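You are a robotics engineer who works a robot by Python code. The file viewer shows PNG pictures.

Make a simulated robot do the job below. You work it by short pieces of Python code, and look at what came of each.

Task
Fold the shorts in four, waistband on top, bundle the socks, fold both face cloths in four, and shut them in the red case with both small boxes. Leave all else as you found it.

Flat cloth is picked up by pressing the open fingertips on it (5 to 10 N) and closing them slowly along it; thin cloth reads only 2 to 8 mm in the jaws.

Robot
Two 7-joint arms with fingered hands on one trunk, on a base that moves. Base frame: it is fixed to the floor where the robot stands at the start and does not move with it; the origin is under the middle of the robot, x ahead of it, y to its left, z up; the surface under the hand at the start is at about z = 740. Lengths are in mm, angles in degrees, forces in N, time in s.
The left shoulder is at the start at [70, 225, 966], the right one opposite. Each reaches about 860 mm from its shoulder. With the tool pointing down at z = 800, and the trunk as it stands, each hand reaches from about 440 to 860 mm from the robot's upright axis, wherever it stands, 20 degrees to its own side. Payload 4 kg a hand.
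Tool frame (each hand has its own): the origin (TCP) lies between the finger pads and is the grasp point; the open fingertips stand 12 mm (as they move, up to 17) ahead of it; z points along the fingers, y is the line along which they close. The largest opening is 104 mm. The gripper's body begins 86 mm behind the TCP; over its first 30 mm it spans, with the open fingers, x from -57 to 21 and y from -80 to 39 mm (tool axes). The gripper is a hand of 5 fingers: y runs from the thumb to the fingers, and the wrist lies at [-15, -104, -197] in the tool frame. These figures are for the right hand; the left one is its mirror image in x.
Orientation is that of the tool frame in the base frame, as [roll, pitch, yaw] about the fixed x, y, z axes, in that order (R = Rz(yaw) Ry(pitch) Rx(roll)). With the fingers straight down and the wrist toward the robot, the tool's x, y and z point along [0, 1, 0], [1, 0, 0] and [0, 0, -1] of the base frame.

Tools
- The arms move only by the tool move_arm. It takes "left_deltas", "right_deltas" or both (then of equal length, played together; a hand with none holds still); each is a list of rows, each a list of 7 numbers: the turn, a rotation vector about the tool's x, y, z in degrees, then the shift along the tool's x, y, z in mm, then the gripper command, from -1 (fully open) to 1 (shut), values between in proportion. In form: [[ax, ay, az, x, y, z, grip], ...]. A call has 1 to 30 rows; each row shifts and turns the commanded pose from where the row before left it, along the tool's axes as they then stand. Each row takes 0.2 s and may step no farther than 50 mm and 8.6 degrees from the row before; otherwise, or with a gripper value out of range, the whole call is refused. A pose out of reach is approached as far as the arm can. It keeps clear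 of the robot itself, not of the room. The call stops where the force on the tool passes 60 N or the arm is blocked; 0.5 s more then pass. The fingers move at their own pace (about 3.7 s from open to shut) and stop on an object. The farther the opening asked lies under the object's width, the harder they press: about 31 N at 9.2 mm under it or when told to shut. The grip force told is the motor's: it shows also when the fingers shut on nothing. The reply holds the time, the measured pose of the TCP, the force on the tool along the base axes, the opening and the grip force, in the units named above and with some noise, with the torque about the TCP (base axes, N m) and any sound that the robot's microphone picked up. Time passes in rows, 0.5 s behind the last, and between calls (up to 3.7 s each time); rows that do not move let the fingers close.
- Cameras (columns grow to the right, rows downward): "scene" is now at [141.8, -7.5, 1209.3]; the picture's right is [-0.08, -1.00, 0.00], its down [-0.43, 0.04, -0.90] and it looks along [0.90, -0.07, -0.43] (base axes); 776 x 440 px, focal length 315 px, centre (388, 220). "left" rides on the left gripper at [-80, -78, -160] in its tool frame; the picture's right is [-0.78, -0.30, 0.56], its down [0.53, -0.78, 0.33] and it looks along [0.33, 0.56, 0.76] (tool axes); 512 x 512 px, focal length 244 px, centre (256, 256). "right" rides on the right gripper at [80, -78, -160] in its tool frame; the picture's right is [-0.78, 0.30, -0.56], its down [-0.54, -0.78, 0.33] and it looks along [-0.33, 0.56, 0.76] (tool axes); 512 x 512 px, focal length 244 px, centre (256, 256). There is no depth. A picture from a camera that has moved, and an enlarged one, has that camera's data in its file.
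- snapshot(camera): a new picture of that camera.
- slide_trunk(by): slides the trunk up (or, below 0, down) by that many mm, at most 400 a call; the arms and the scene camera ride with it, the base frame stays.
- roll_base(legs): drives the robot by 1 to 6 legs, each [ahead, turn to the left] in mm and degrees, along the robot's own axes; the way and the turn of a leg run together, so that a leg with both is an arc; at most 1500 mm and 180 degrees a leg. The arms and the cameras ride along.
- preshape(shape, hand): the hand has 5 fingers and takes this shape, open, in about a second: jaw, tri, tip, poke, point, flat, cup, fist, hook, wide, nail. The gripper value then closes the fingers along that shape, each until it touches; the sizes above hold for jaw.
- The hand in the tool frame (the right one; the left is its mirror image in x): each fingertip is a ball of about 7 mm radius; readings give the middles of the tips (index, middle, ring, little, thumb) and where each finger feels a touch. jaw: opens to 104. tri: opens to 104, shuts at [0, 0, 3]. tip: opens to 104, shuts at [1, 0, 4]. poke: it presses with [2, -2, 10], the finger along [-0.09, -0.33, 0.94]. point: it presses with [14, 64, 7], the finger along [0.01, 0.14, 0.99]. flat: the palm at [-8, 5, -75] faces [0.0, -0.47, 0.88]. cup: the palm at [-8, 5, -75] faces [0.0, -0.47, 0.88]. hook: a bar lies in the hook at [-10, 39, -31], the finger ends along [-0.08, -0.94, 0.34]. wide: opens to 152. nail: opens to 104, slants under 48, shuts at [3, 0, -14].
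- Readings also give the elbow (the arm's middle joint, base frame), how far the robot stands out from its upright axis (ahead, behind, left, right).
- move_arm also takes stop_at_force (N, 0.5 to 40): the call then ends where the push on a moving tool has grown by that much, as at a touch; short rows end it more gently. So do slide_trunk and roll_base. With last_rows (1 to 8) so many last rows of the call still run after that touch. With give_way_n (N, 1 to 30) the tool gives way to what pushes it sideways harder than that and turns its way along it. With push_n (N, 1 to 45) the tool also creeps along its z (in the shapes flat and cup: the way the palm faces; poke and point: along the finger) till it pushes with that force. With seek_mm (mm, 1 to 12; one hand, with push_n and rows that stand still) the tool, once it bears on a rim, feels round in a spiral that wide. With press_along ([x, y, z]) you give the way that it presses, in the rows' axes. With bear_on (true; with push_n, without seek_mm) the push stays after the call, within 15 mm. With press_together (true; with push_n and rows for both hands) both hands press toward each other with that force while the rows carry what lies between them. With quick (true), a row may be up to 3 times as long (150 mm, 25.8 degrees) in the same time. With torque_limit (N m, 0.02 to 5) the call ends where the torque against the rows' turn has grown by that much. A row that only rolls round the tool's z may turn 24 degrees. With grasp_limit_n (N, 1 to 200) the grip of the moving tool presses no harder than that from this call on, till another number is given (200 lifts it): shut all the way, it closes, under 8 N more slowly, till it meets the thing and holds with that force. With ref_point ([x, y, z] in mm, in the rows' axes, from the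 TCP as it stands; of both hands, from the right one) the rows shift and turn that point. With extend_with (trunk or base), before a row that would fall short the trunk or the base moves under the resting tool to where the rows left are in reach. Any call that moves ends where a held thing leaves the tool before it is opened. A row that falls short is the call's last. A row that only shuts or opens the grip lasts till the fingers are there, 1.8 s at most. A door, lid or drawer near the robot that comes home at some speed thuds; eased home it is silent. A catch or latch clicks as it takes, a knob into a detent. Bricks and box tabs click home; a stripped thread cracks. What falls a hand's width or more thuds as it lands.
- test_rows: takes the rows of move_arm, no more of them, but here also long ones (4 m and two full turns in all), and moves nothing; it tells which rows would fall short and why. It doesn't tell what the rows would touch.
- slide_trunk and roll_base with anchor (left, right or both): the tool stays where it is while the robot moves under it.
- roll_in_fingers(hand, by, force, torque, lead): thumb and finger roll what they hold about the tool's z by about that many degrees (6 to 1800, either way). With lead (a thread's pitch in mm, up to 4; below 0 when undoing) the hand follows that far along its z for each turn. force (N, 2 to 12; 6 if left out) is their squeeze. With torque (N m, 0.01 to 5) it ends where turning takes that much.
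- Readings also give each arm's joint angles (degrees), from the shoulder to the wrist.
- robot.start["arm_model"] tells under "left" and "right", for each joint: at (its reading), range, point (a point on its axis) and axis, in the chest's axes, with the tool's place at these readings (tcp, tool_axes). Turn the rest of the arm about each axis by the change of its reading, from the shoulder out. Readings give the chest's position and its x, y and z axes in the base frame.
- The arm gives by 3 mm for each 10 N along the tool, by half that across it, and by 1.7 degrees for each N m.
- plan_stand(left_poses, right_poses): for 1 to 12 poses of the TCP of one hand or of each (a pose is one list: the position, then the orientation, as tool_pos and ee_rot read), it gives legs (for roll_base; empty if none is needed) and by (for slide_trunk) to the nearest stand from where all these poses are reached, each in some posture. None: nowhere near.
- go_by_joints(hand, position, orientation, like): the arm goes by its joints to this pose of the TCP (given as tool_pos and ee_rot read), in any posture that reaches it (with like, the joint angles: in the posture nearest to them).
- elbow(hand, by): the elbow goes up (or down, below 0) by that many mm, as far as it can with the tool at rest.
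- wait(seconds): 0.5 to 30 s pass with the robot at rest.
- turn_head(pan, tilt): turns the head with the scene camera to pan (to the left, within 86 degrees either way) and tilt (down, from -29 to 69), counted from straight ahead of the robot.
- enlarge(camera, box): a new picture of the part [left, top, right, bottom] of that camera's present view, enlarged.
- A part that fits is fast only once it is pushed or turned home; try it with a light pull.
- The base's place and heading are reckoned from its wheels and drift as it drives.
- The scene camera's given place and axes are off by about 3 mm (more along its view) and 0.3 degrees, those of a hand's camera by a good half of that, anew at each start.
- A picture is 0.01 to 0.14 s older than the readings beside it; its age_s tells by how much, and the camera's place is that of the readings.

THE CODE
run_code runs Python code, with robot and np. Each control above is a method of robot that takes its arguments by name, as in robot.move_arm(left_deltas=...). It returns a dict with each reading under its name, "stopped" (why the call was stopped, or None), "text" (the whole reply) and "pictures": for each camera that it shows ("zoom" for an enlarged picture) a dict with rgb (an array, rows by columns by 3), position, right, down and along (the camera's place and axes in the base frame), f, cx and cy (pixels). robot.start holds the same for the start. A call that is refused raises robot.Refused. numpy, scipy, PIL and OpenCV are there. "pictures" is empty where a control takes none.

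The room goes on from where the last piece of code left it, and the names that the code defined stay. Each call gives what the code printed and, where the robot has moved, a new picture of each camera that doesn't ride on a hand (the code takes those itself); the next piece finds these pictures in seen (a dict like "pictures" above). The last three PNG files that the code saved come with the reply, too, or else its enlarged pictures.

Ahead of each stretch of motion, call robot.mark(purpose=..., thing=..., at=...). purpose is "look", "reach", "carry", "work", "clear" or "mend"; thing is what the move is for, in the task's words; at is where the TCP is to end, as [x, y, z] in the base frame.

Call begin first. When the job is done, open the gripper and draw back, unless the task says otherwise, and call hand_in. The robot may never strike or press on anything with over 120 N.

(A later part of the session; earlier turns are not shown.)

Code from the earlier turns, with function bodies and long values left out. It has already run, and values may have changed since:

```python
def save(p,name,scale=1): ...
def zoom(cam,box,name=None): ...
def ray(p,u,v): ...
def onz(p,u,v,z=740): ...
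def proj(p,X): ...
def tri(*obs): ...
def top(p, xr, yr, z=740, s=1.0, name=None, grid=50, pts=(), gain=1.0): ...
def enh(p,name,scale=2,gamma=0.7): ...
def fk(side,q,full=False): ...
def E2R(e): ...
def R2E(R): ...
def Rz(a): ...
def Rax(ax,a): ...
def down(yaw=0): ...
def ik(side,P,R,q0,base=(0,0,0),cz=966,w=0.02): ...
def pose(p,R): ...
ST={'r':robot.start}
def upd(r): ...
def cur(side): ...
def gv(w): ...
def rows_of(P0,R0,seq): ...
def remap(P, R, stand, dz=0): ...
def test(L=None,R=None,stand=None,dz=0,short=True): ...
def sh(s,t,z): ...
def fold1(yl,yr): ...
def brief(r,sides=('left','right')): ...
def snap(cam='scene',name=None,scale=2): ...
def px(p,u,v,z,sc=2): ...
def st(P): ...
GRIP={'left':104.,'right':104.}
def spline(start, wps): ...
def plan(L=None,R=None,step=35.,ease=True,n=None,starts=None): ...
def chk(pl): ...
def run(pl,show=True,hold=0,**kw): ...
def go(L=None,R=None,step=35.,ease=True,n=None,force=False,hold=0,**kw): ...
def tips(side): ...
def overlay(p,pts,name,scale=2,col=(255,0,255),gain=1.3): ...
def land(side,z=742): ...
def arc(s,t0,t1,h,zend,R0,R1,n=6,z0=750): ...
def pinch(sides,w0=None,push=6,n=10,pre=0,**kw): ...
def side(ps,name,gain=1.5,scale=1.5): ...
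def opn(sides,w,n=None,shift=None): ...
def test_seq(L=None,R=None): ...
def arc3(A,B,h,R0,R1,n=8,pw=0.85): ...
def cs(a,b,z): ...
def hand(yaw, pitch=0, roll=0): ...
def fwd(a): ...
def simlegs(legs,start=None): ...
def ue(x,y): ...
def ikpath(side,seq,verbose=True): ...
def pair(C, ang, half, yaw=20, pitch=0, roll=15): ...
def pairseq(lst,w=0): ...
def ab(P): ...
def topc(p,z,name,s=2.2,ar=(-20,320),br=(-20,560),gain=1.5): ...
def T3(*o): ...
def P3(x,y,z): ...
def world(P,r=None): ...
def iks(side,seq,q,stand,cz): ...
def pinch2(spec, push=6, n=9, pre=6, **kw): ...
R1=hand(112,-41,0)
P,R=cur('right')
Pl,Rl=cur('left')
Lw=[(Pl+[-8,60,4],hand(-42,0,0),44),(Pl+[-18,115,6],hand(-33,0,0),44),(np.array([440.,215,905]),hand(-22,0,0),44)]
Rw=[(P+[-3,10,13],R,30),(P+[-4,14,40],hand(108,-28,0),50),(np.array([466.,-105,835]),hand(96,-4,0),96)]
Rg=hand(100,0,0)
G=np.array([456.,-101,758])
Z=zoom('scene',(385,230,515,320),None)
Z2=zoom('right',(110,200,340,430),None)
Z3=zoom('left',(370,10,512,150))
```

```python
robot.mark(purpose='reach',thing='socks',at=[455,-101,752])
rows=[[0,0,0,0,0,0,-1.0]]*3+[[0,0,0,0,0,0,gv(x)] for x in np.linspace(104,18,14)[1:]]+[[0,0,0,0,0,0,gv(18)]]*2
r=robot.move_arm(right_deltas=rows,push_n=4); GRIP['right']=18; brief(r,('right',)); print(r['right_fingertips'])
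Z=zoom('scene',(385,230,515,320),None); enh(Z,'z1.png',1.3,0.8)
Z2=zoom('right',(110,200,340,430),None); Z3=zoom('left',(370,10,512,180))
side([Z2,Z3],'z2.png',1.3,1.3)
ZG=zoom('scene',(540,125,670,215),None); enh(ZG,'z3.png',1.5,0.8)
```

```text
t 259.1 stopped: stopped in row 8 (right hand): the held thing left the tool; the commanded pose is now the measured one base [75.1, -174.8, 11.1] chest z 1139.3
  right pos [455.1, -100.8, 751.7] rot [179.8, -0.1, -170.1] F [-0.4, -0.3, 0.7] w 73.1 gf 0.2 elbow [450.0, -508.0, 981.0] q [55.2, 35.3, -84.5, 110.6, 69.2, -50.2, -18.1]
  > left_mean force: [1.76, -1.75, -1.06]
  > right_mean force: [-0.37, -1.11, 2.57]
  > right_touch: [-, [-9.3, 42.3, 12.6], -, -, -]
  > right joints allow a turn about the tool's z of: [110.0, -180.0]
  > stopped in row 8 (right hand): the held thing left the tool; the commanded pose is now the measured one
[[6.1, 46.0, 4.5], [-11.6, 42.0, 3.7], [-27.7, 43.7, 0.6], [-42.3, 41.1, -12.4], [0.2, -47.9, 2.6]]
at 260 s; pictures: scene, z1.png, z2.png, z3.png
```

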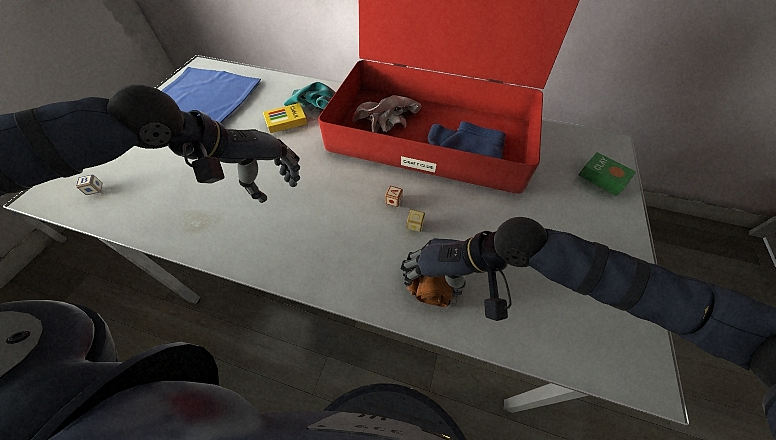

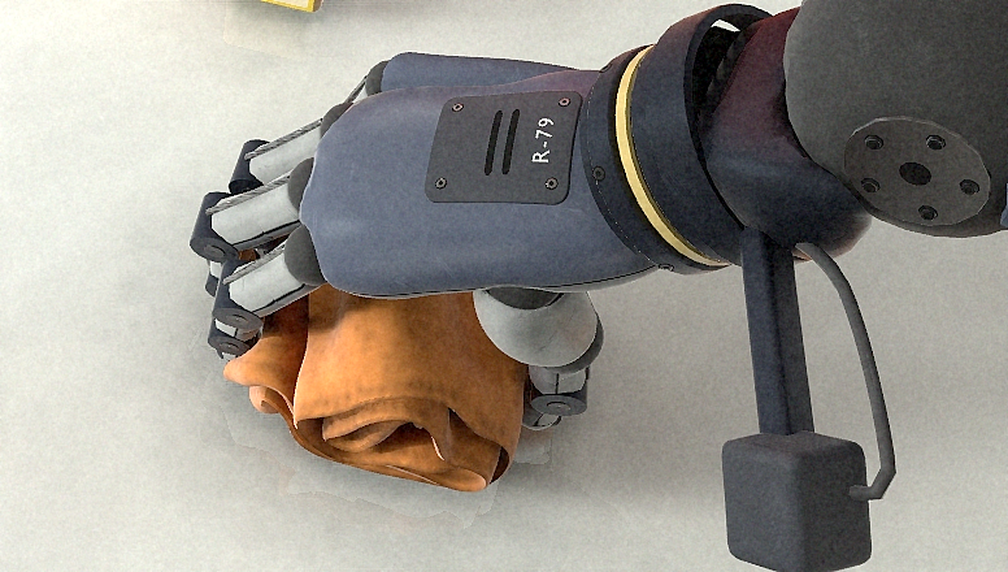

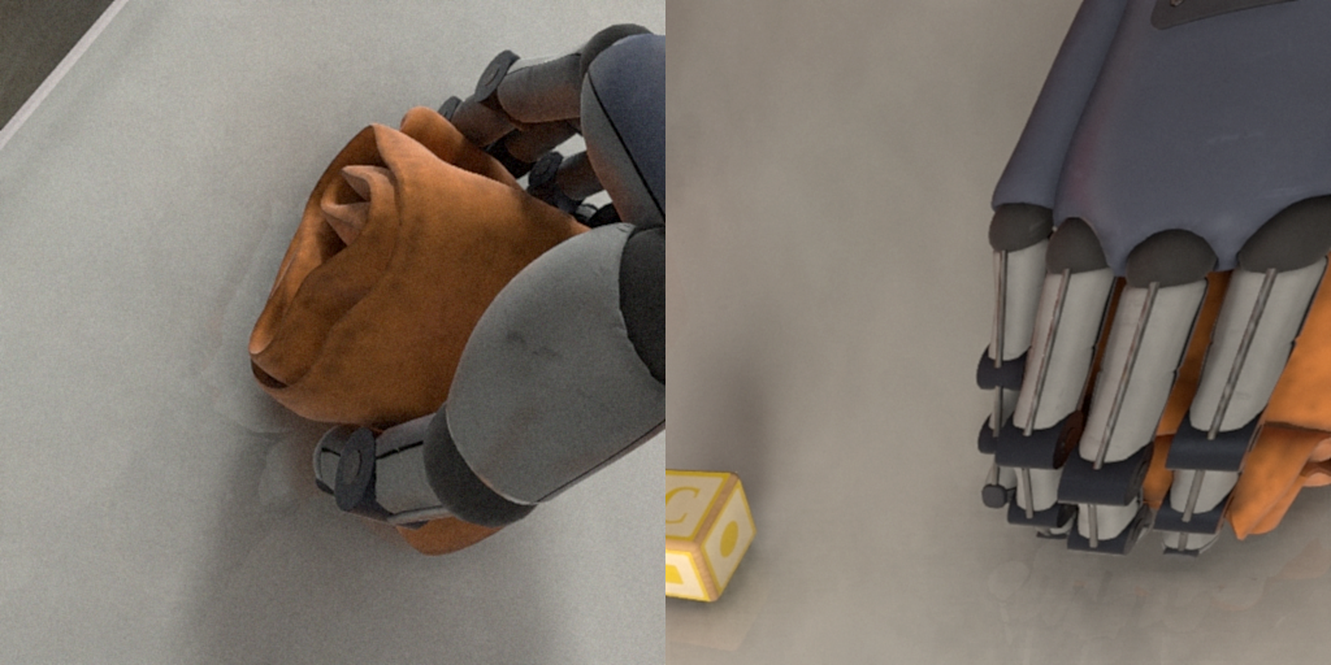

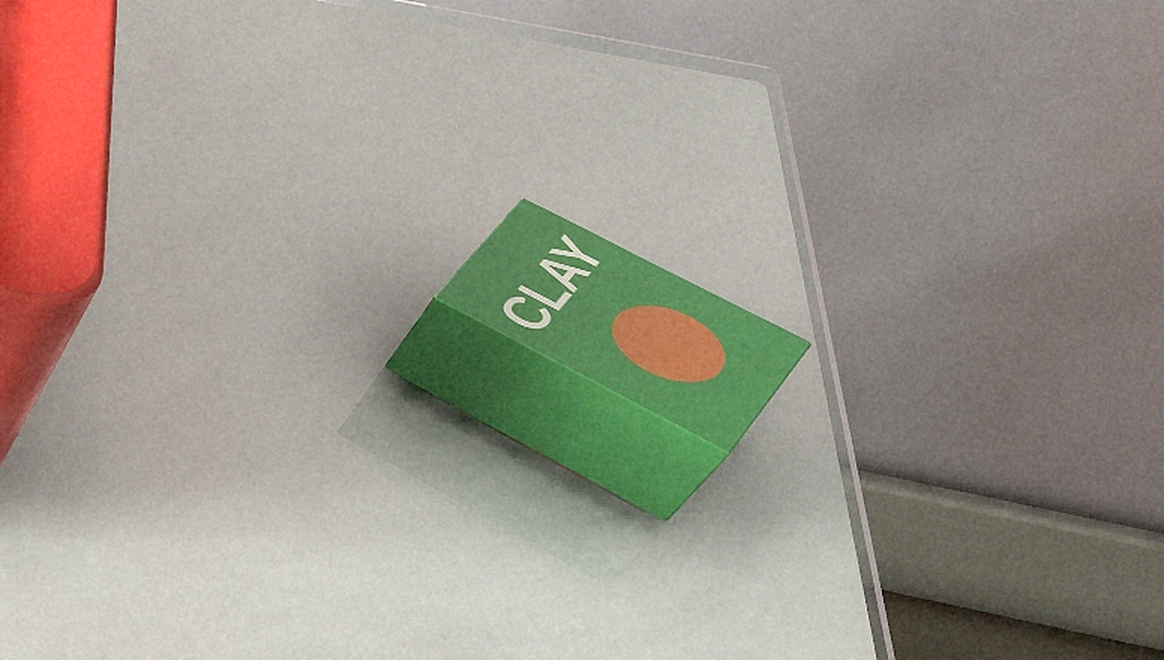

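```python
rows=[[0,0,0,0,0,0,gv(x)] for x in np.linspace(73,14,9)[1:]]+[[0,0,0,0,0,0,gv(14)]]*2
r=robot.move_arm(right_deltas=rows,push_n=3); GRIP['right']=14; brief(r,('right',)); print(r['right_fingertips'])
Z=zoom('scene',(385,230,515,320),None); enh(Z,'z1.png',1.3,0.8)
Z2=zoom('right',(110,200,340,430),None); Z3=zoom('left',(370,10,512,180))
side([Z2,Z3],'z2.png',1.3,1.3)
# clay box
k=1.5
b1=onz(ZG,386/k,366/k,742); b2=onz(ZG,666/k,521/k,742); print(b1,b2,np.linalg.norm(b1-b2))
for h in (775,780,785,790):
    print(h,[onz(ZG,u/k,v/k,h).round() for u,v in((436,297),(728,453),(811,344),(524,198))])
```

```text
t 263.1 stopped: None base [75.1, -174.8, 11.1] chest z 1139.3
  right pos [455.2, -100.2, 751.4] rot [179.6, -0.1, -170.1] F [0.4, 0.0, 5.0] w 22.1 gf 16.0 elbow [450.0, -508.0, 980.0] q [55.1, 35.3, -84.4, 110.5, 69.3, -50.0, -18.3]
  > left_mean force: [1.78, -1.57, -1.18]
  > right_mean force: [-0.15, -0.13, 2.61]
  > right_touch: [[10.0, 18.5, 12.1], -, -, -, -]
  > right joints allow a turn about the tool's z of: [110.0, -180.0]
[[6.6, 18.1, 4.3], [-11.5, 18.2, 2.9], [-26.7, 16.1, 1.2], [-41.5, 17.0, -12.8], [1.0, -8.9, 0.7]]
[ 907.92211227 -328.44112398  742.        ] [ 875.21712688 -421.20879922  742.        ] 98.36390414109756
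775 [array([ 909., -329.,  775.]), array([ 877., -421.,  775.]), array([ 941., -444.,  775.]), array([ 974., -351.,  775.])]
780 [array([ 903., -327.,  780.]), array([ 871., -419.,  780.]), array([ 934., -441.,  780.]), array([ 967., -349.,  780.])]
785 [array([ 896., -325.,  785.]), array([ 865., -416.,  785.]), array([ 928., -438.,  785.]), array([ 960., -347.,  785.])]
790 [array([ 890., -324.,  790.]), array([ 858., -414.,  790.]), array([ 921., -436.,  790.]), array([ 953., -345.,  790.])]
at 264 s; pictures: scene, z1.png, z2.png
```

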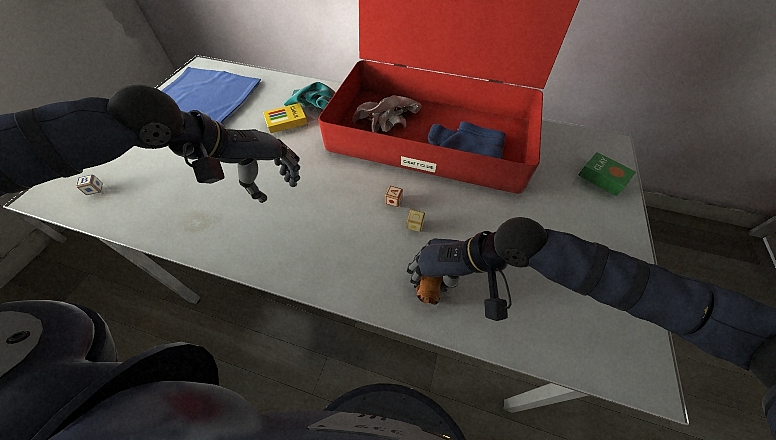

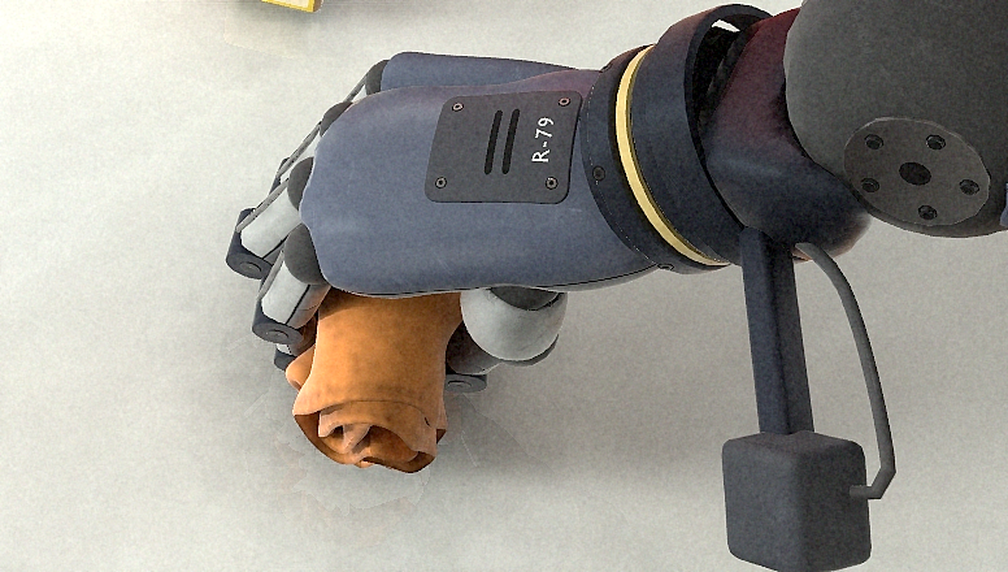

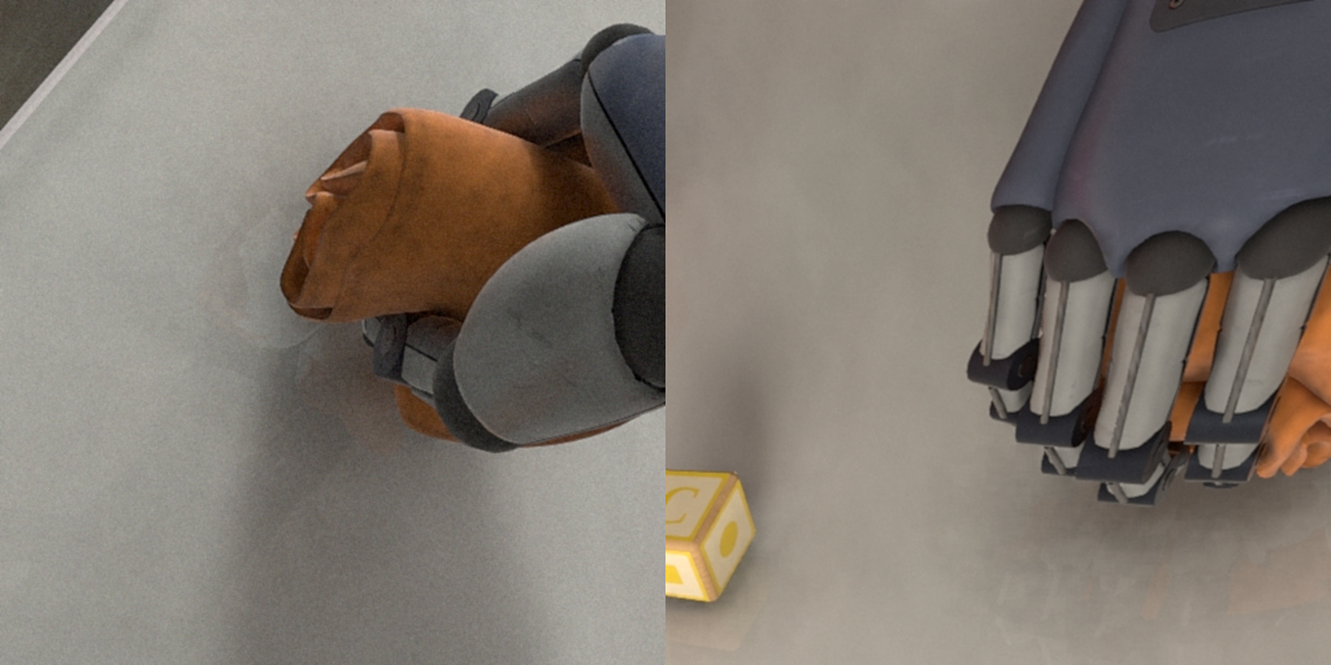

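```python
q0=np.array(ST['r']['right_joint angles'])
seq=[(np.array([480.,-130,880]),hand(70,5,0)),(np.array([650.,-100,900]),hand(35,15,0)),(cs(200,330,890),hand(22,22,0)),(cs(238,328,760),hand(18,22,0)),
 (cs(200,400,900),hand(8,15,0)),(np.array([924,-386,860.]),hand(-19,8,0)),(np.array([924,-386,762.]),hand(-19,8,0)),(cs(238,455,890),hand(8.3,8,0)),(cs(238,455,765),hand(8.3,8,0))]
for stand,cz in(((168,-140,30),1069),((168,-140,30),1139),((172,-150,20),1069),((172,-140,35),1040)):
    print(stand,cz,ue(*stand[:2])); iks('right',seq,q0,stand,cz)
```

```text
(168, -140, 30) 1069 -187.8369984663094
  q [ 95.  73. -93. 141.  85. -55.  27.] err 83.9 11.9 elbow [ 594. -513. 1078.] wrist [ 573. -203. 1081.]
  q [ 94.  69. -94. 141.  44. -71.  75.] err 25.6 2.9 elbow [ 610. -493. 1077.] wrist [ 565. -185. 1071.]
  q [ 89.  40. -95.  80.  36. -51.  70.] err 0.0 0.0 elbow [ 669. -341. 1063.] wrist [ 796.  -58. 1034.]
  q [ 76.  30. -96.  59.  24. -41.  80.] err 0.0 0.0 elbow [ 663. -287.  996.] wrist [828. -40. 904.]
  q [ 90.  44. -92.  80.  43. -64.  70.] err 0.0 0.0 elbow [ 666. -361. 1070.] wrist [ 810.  -86. 1064.]
  q [ 89.  83. -93.  96.  47. -67.  72.] err 0.0 0.0 elbow [ 555. -552. 1067.] wrist [ 795. -358. 1041.]
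  q [ 79.  80. -99.  92.  39. -56.  85.] err 0.0 0.0 elbow [ 568. -540. 1051.] wrist [ 795. -358.  943.]
  q [ 91.  44. -92.  65.  57. -58.  53.] err 0.0 0.0 elbow [ 666. -361. 1074.] wrist [ 877. -133. 1071.]
  q [ 80.  41. -95.  60.  49. -46.  61.] err 0.0 0.0 elbow [ 665. -347. 1020.] wrist [ 877. -133.  946.]
(168, -140, 30) 1139 -187.8369984663094
  q [ 70.  76. -94. 141.  56. -41.  31.] err 78.4 10.0 elbow [ 578. -528. 1104.] wrist [ 559. -225. 1038.]
  q [ 72.  69. -90. 141.  23. -69.  80.] err 18.6 1.4 elbow [ 604. -495. 1097.] wrist [ 554. -191. 1061.]
  q [ 77.  39. -88.  77.  26. -49.  72.] err 0.0 0.0 elbow [ 664. -336. 1080.] wrist [ 796.  -58. 1034.]
  q [ 66.  25. -88.  48.  14. -35.  81.] err 0.0 0.0 elbow [ 646. -265. 1016.] wrist [828. -40. 904.]
  q [ 78.  43. -85.  78.  34. -62.  72.] err 0.0 0.0 elbow [ 663. -358. 1090.] wrist [ 810.  -86. 1064.]
  q [ 73.  81. -88.  93.  40. -60.  80.] err 0.0 0.0 elbow [ 561. -546. 1119.] wrist [ 795. -358. 1041.]
  q [ 63.  75. -92.  85.  32. -50.  92.] err 0.0 0.0 elbow [ 579. -524. 1091.] wrist [ 795. -358.  943.]
  q [ 82.  43. -87.  63.  50. -54.  56.] err 0.0 0.0 elbow [ 665. -357. 1103.] wrist [ 877. -133. 1071.]
  q [ 70.  37. -89.  52.  43. -41.  62.] err 0.0 0.0 elbow [ 657. -328. 1046.] wrist [ 877. -133.  946.]
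(172, -150, 20) 1069 -185.35902912415787
  q [ 91.  55. -88. 141.  74. -59.  40.] err 58.0 8.1 elbow [ 597. -510. 1072.] wrist [ 530. -206. 1079.]
  q [ 84.  53. -85. 140.  38. -77.  76.] err 0.0 0.0 elbow [ 600. -503. 1050.] wrist [ 534. -199. 1064.]
  q [ 85.  22. -87.  66.  36. -50.  61.] err 0.0 0.0 elbow [ 644. -329. 1041.] wrist [ 796.  -58. 1034.]
  q [ 74.   9. -89.  39.  27. -35.  67.] err 0.0 0.0 elbow [ 623. -261.  979.] wrist [828. -40. 904.]
  q [ 87.  25. -85.  67.  41. -63.  64.] err 0.0 0.0 elbow [ 645. -348. 1054.] wrist [ 810.  -86. 1064.]
  q [ 83.  65. -86.  90.  45. -70.  72.] err 0.0 0.0 elbow [ 559. -559. 1052.] wrist [ 795. -358. 1041.]
  q [ 74.  63. -89.  85.  37. -61.  81.] err 0.0 0.0 elbow [ 564. -549. 1022.] wrist [ 795. -358.  943.]
  q [ 87.  24. -83.  49.  54. -58.  45.] err 0.0 0.0 elbow [ 645. -339. 1057.] wrist [ 877. -133. 1071.]
  q [ 77.  20. -86.  42.  49. -46.  50.] err 0.0 0.0 elbow [ 637. -323.  998.] wrist [ 877. -133.  946.]
(172, -140, 35) 1040 -183.88093501286176
  q [107.  80. -92. 141.  97. -63.  25.] err 95.4 13.4 elbow [ 604. -505. 1062.] wrist [ 586. -197. 1103.]
  q [106.  76. -97. 141.  56. -73.  70.] err 38.8 4.9 elbow [ 618. -487. 1065.] wrist [ 583. -179. 1082.]
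  q [ 95.  49. -99.  87.  39. -54.  72.] err 0.0 0.0 elbow [ 682. -347. 1059.] wrist [ 796.  -58. 1034.]
  q [  81.   41. -100.   70.   26.  -45.   84.] err 0.0 0.0 elbow [ 686. -300.  997.] wrist [828. -40. 904.]
  q [ 97.  53. -96.  86.  46. -67.  71.] err 0.0 0.0 elbow [ 678. -367. 1063.] wrist [ 810.  -86. 1064.]
  q [ 96.  92. -96. 100.  49. -70.  69.] err 0.0 0.0 elbow [ 553. -551. 1039.] wrist [ 795. -358. 1041.]
  q [  87.   90. -104.   97.   41.  -58.   82.] err 0.0 0.0 elbow [ 564. -543. 1034.] wrist [ 795. -358.  943.]
  q [ 97.  53. -97.  72.  59. -61.  54.] err 0.0 0.0 elbow [ 677. -370. 1065.] wrist [ 877. -133. 1071.]
  q [  85.   52. -100.   70.   51.  -49.   65.] err 0.0 0.0 elbow [ 679. -361. 1018.] wrist [ 877. -133.  946.]
at 264 s; pictures: none, as the robot has not moved
```

```python
P,R=cur('right')
robot.mark(purpose='carry',thing='socks',at=cs(238,328,760).round().tolist())
r=go(R=[(P+[3,-2,45],hand(98,1,0),14),(np.array([520.,-150,875]),hand(62,8,0),14),(np.array([620.,-215,900]),hand(18,16,0),14)],step=38)
if r and not r['stopped']:
    Z2=zoom('right',(110,200,340,430),None)
    r=robot.roll_base(legs=[[96,17]]); brief(r)
    r=robot.turn_head(pan=-22,tilt=42); upd(r)
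    S=snap('scene','s.png',2); Z3=snap('left'); side([Z2,Z3],'z2.png',1.3,1.3)
```

```text
t 267.4 stopped: None base [75.1, -174.8, 11.1] chest z 1139.2
  right pos [619.7, -214.6, 899.4] rot [164.1, 0.4, 107.9] F [-0.1, -1.1, -1.4] w 16.9 gf 8.7 elbow [418.0, -574.0, 998.0] q [50.8, 47.9, -61.9, 128.2, 20.7, -78.6, 63.5]
  > right joints allow a turn about the tool's z of: [40.0, -240.0]
t 271.8 stopped: None base [164.7, -140.5, 27.7] chest z 1139.2
  left pos [402.3, 332.6, 905.2] rot [-179.9, 0.0, 84.8] F [0.8, 0.3, -0.8] w 42.9 gf 0.0 elbow [-7.0, 393.0, 1134.0] q [61.5, 89.1, -68.7, 126.8, 81.2, -47.7, 6.8]
  right pos [697.7, -27.1, 899.4] rot [164.1, 0.4, 124.5] F [0.7, 0.3, -0.4] w 13.5 gf 0.8 elbow [607.0, -429.0, 998.0] q [50.8, 47.8, -61.9, 128.1, 20.7, -78.6, 63.5]
at 273 s; pictures: scene, s.png, z2.png
```

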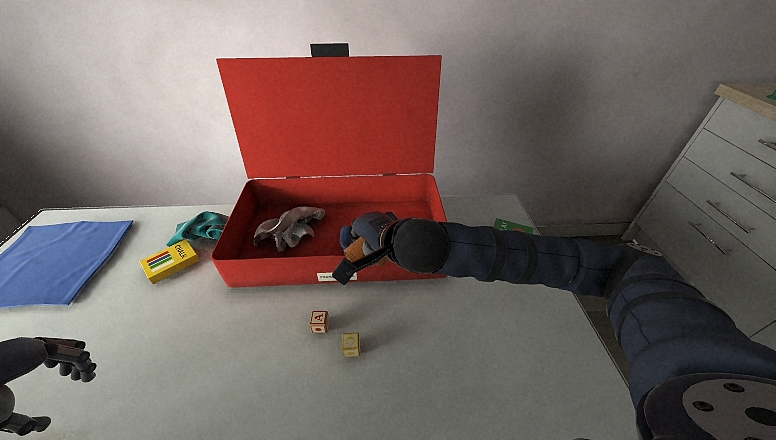

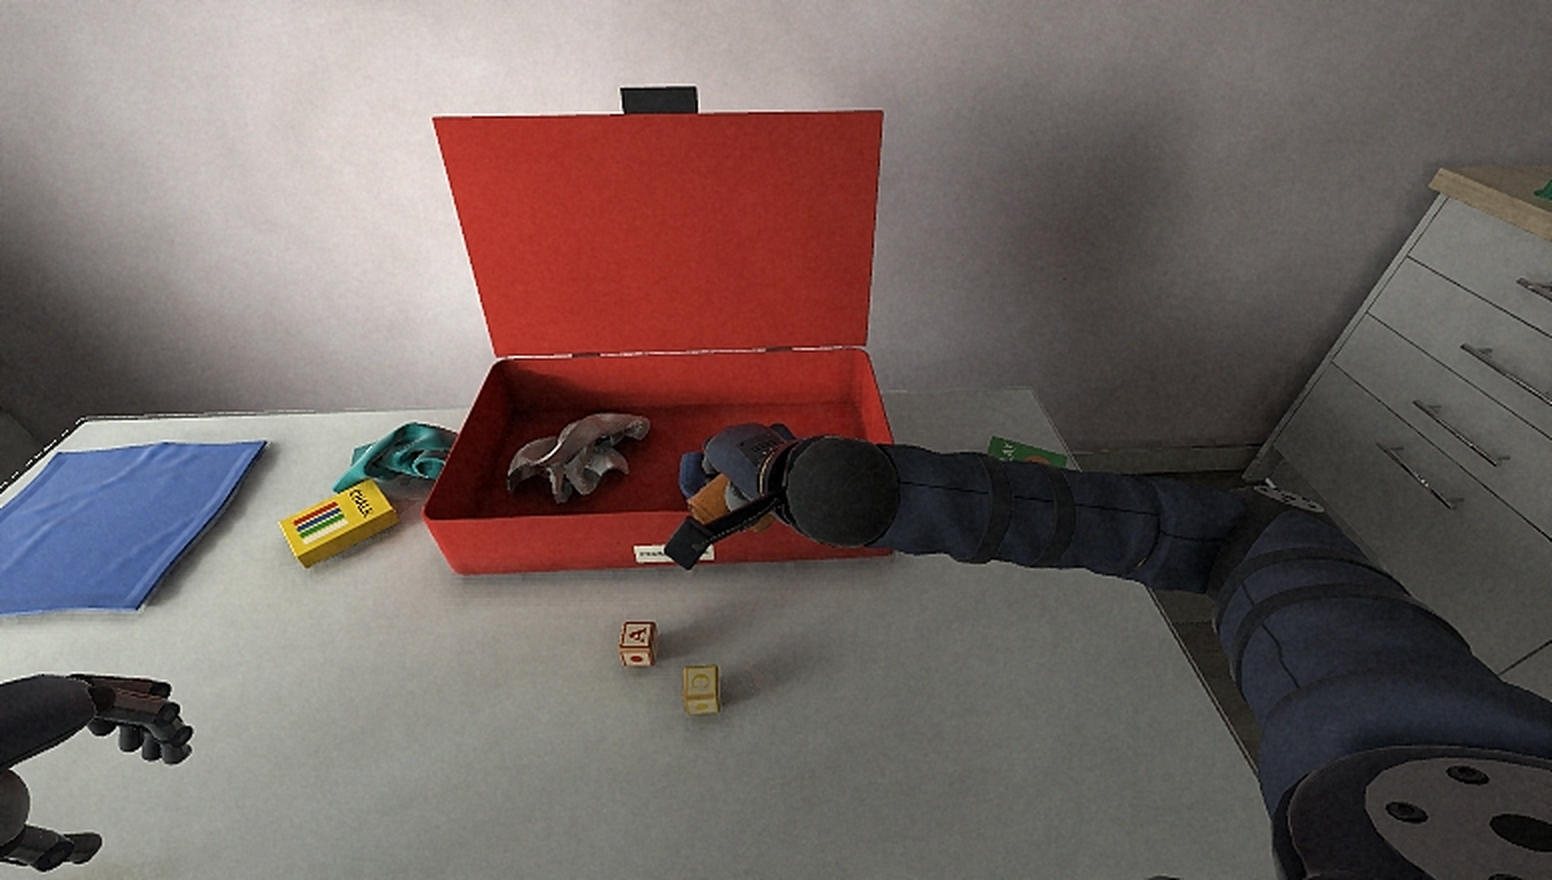

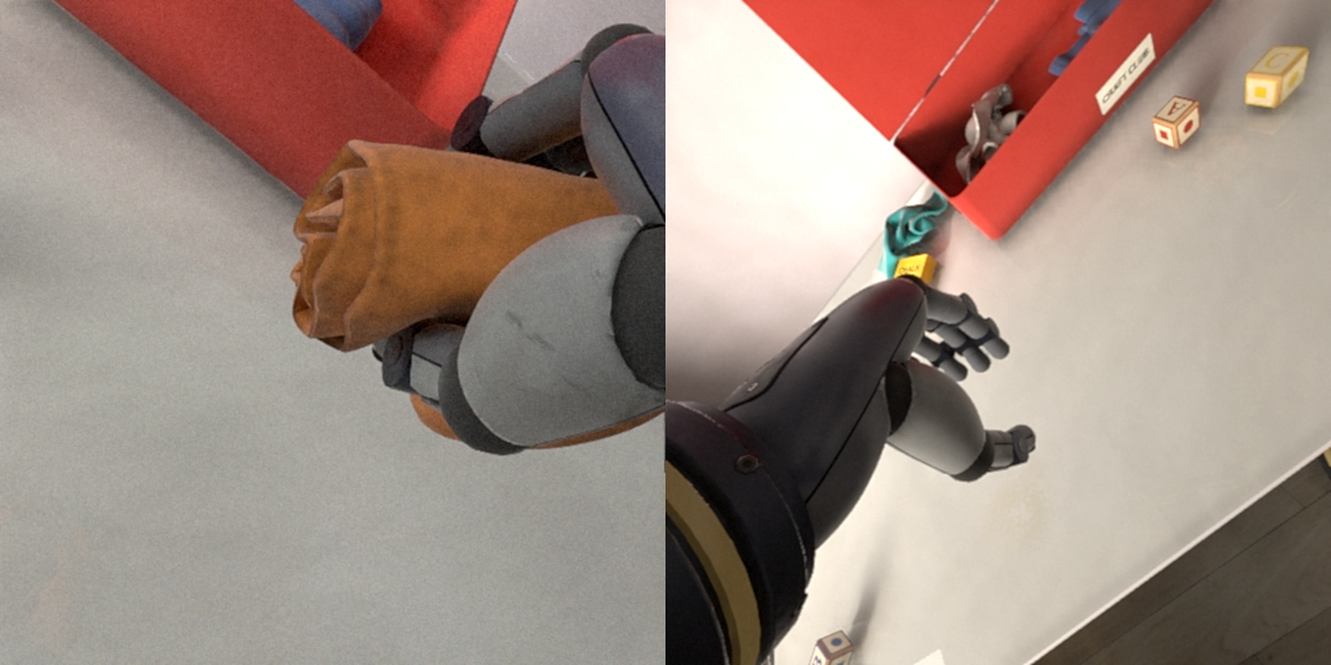

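```python
for nm,(u,v) in dict(FL=(424,517),BL=(497,361),BR=(866,349)).items(): print(nm,ab(px(S,u,v,838)).round())
robot.mark(purpose='carry',thing='socks',at=cs(243,335,762).round().tolist())
r=go(R=[(cs(150,338,895),hand(22,18,0),6),(cs(228,335,860),hand(13,17,0),6),(cs(240,335,815),hand(10,16,0),6)],step=36)
S=snap('scene'); Rr=snap('right','r.png',2); Z=zoom('scene',(290,160,460,290),None); enh(Z,'z1.png',1.4,0.75)
print([ab(t).round() for t in tips('right')])
```

```text
FL [  2.   6. 838.]
BL [296.   3. 838.]
BR [301. 535. 838.]
t 276.0 stopped: None base [164.7, -140.5, 27.7] chest z 1140.2
  right pos [988.7, 20.4, 815.2] rot [163.9, 0.0, 100.0] F [0.5, -0.9, 0.6] w 10.7 gf 15.5 elbow [628.0, -248.0, 1006.0] q [63.5, 17.4, -60.4, 45.7, 15.1, -49.7, 57.8]
  > right joints allow a turn about the tool's z of: [30.0, -30.0]
[array([254., 328., 815.]), array([257., 345., 816.]), array([252., 362., 817.]), array([248., 378., 830.]), array([231., 337., 810.])]
at 277 s; pictures: scene, r.png, z1.png
```

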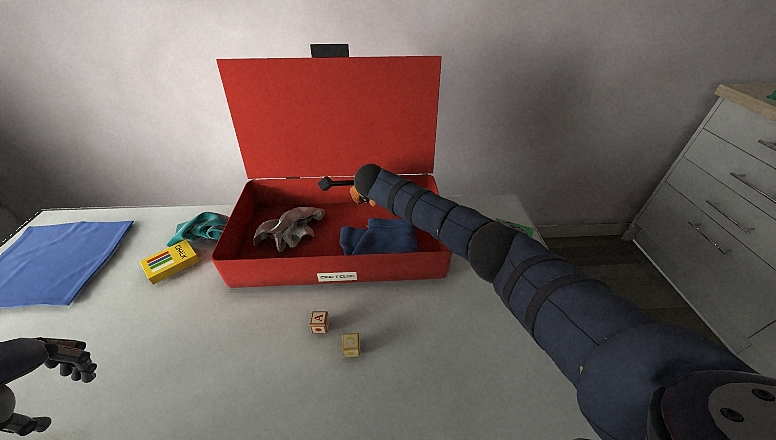

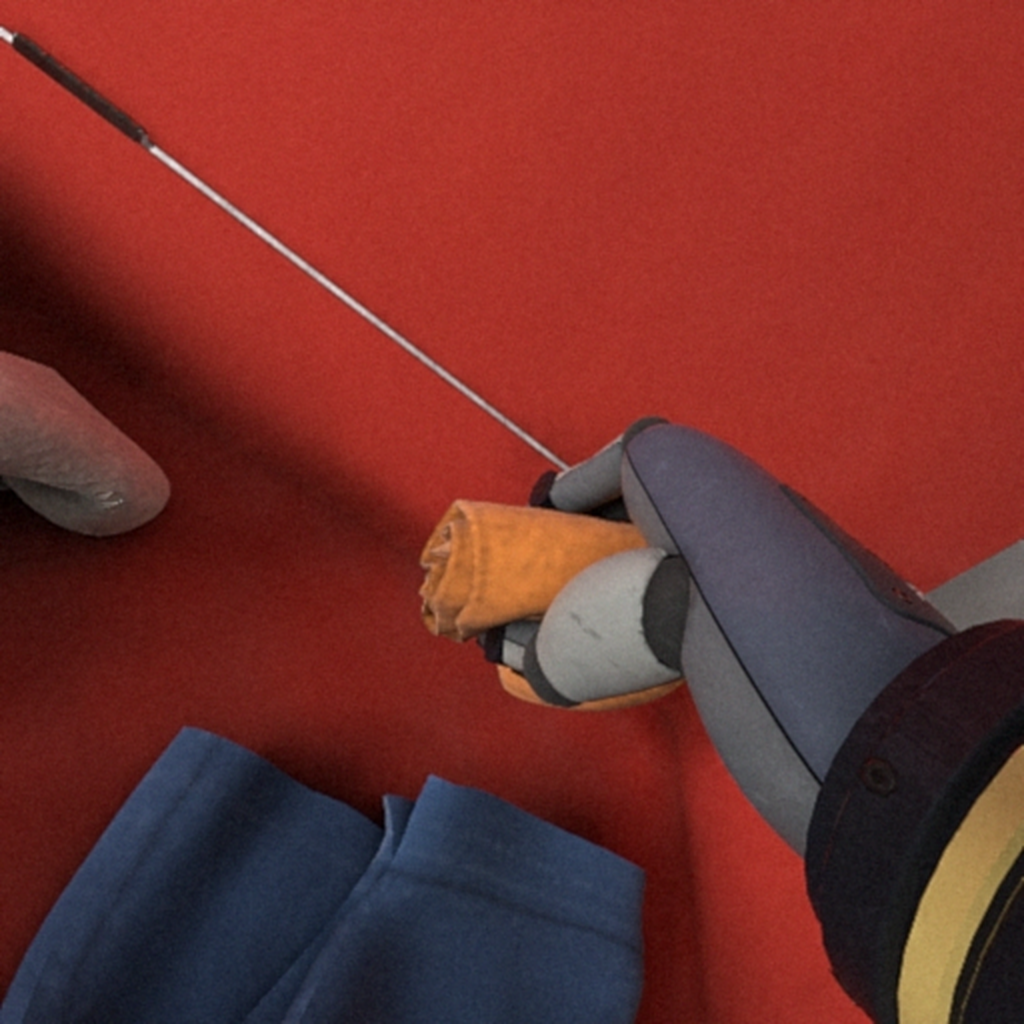

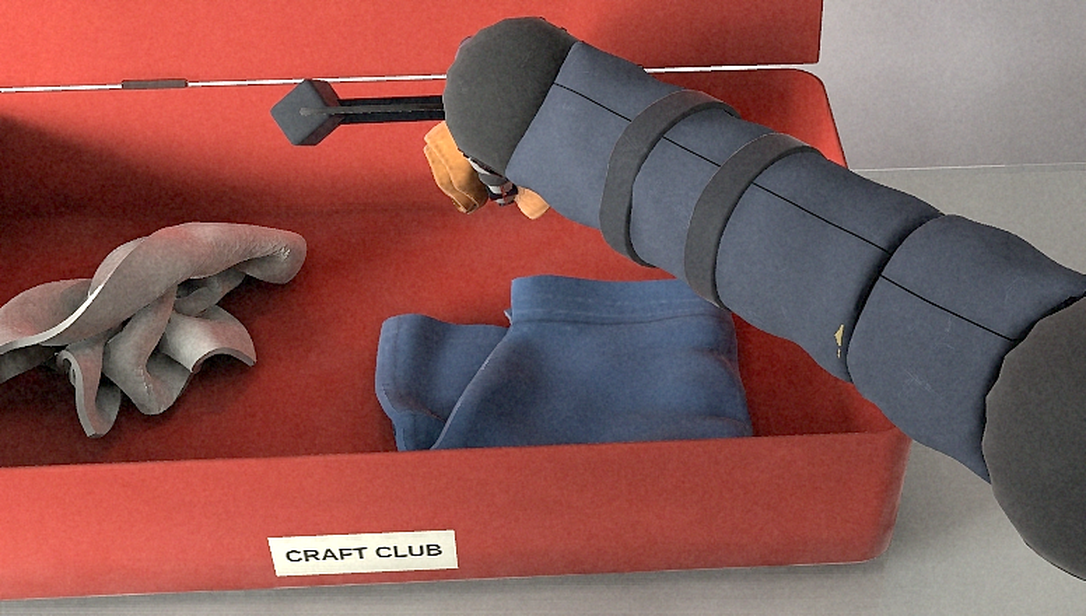

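```python
r=go(R=[(cs(238,333,761),hand(10,14,0),6)],step=14)
robot.mark(purpose='clear',thing='socks',at=cs(215,345,860).round().tolist())
r=opn(['right'],72); brief(r,('right',))
Z2=zoom('right',(110,200,340,430),None)
P,R=cur('right')
r=go(R=[(cs(232,333,800),R,72),(cs(212,345,862),hand(9,14,0),80)],step=25)
S=snap('scene'); Rr=snap('right'); side([Z2,Rr],'z2.png',1.3,1.5); Z=zoom('scene',(290,160,460,290),None); enh(Z,'z1.png',1.4,0.75)
```

```text
t 279.1 stopped: None base [164.7, -140.5, 27.7] chest z 1140.2
  right pos [986.8, 21.8, 761.4] rot [165.8, 0.0, 100.2] F [0.2, -1.4, 0.0] w 9.9 gf 13.2 elbow [616.0, -222.0, 996.0] q [62.0, 12.3, -60.2, 33.7, 14.3, -41.7, 57.3]
  > right joints allow a turn about the tool's z of: [20.0, -20.0]
t 280.4 stopped: None base [164.7, -140.5, 27.7] chest z 1140.2
  right pos [987.2, 22.4, 767.6] rot [166.1, -0.3, 100.2] F [2.7, -0.1, 7.7] w 75.9 gf 0.0 elbow [618.0, -221.0, 999.0] q [62.5, 12.3, -59.9, 33.8, 15.4, -42.2, 56.2]
  > left_mean force: [0.87, -0.39, -0.57]
  > right_mean force: [1.93, -0.85, 4.38]
  > right_touch: [-, -, -, -, [4.8, -57.5, 9.3]]
  > right joints allow a turn about the tool's z of: [20.0, -20.0]
t 282.1 stopped: None base [164.7, -140.5, 27.7] chest z 1139.5
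  right pos [961.8, 5.5, 855.7] rot [165.9, 0.0, 99.0] F [1.3, 0.3, -1.4] w 78.8 gf 0.1 elbow [636.0, -285.0, 1010.0] q [63.3, 23.9, -59.3, 61.6, 18.2, -61.9, 57.9]
  > right joints allow a turn about the tool's z of: [50.0, -80.0]
at 282 s; pictures: scene, z2.png, z1.png
```

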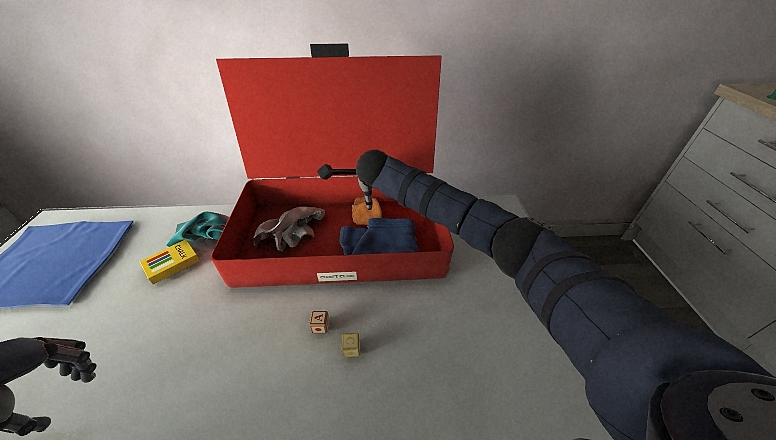

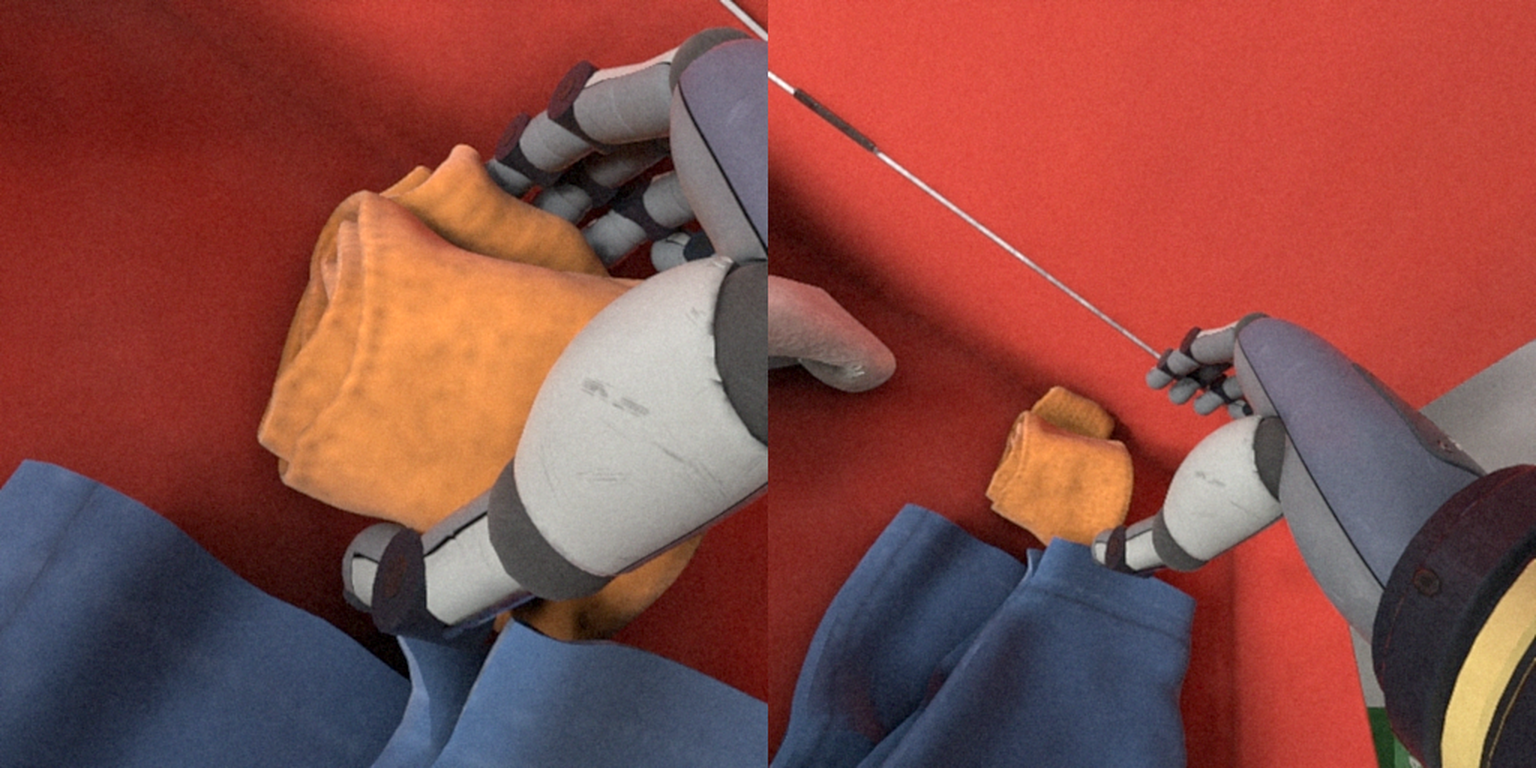

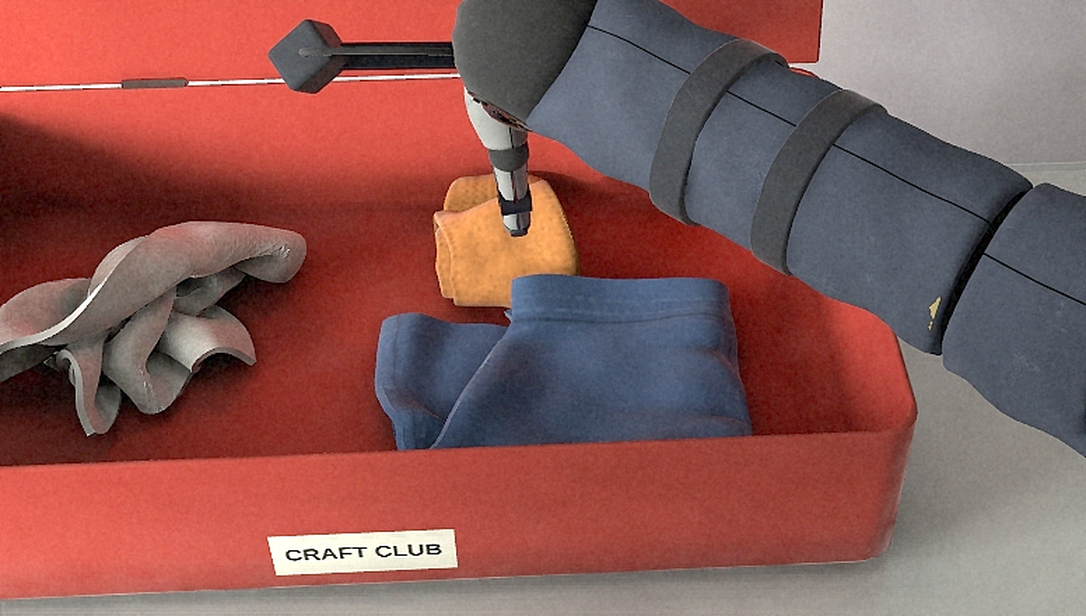

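```python
robot.mark(purpose='reach',thing='small box (clay)',at=[924,-386,762])
r=go(R=[(cs(195,400,890),hand(4,12,0),96),(np.array([925.,-260,890]),hand(-10,7,0),96),(np.array([922.,-383,835]),hand(-19,4,0),96)],step=42)
S=snap('scene'); Rr=snap('right','r.png',2); Z=zoom('scene',(290,160,460,290),None); enh(Z,'z1.png',1.4,0.75)
top(Rr,(840,1010),(-480,-290),z=776,s=4,name='t.png',grid=20,gain=1.3,pts=land('right'))
```

```text
t 285.1 stopped: None base [164.7, -140.5, 27.7] chest z 1140.0
  right pos [919.8, -383.1, 837.3] rot [176.0, 0.3, 70.9] F [0.9, 0.4, 0.2] w 95.9 gf 0.0 elbow [554.0, -540.0, 1056.0] q [40.5, 70.8, -46.3, 88.3, 37.8, -66.9, 68.2]
  > right joints allow a turn about the tool's z of: [110.0, -120.0]
at 285 s; pictures: scene, r.png, z1.png, t.png
```

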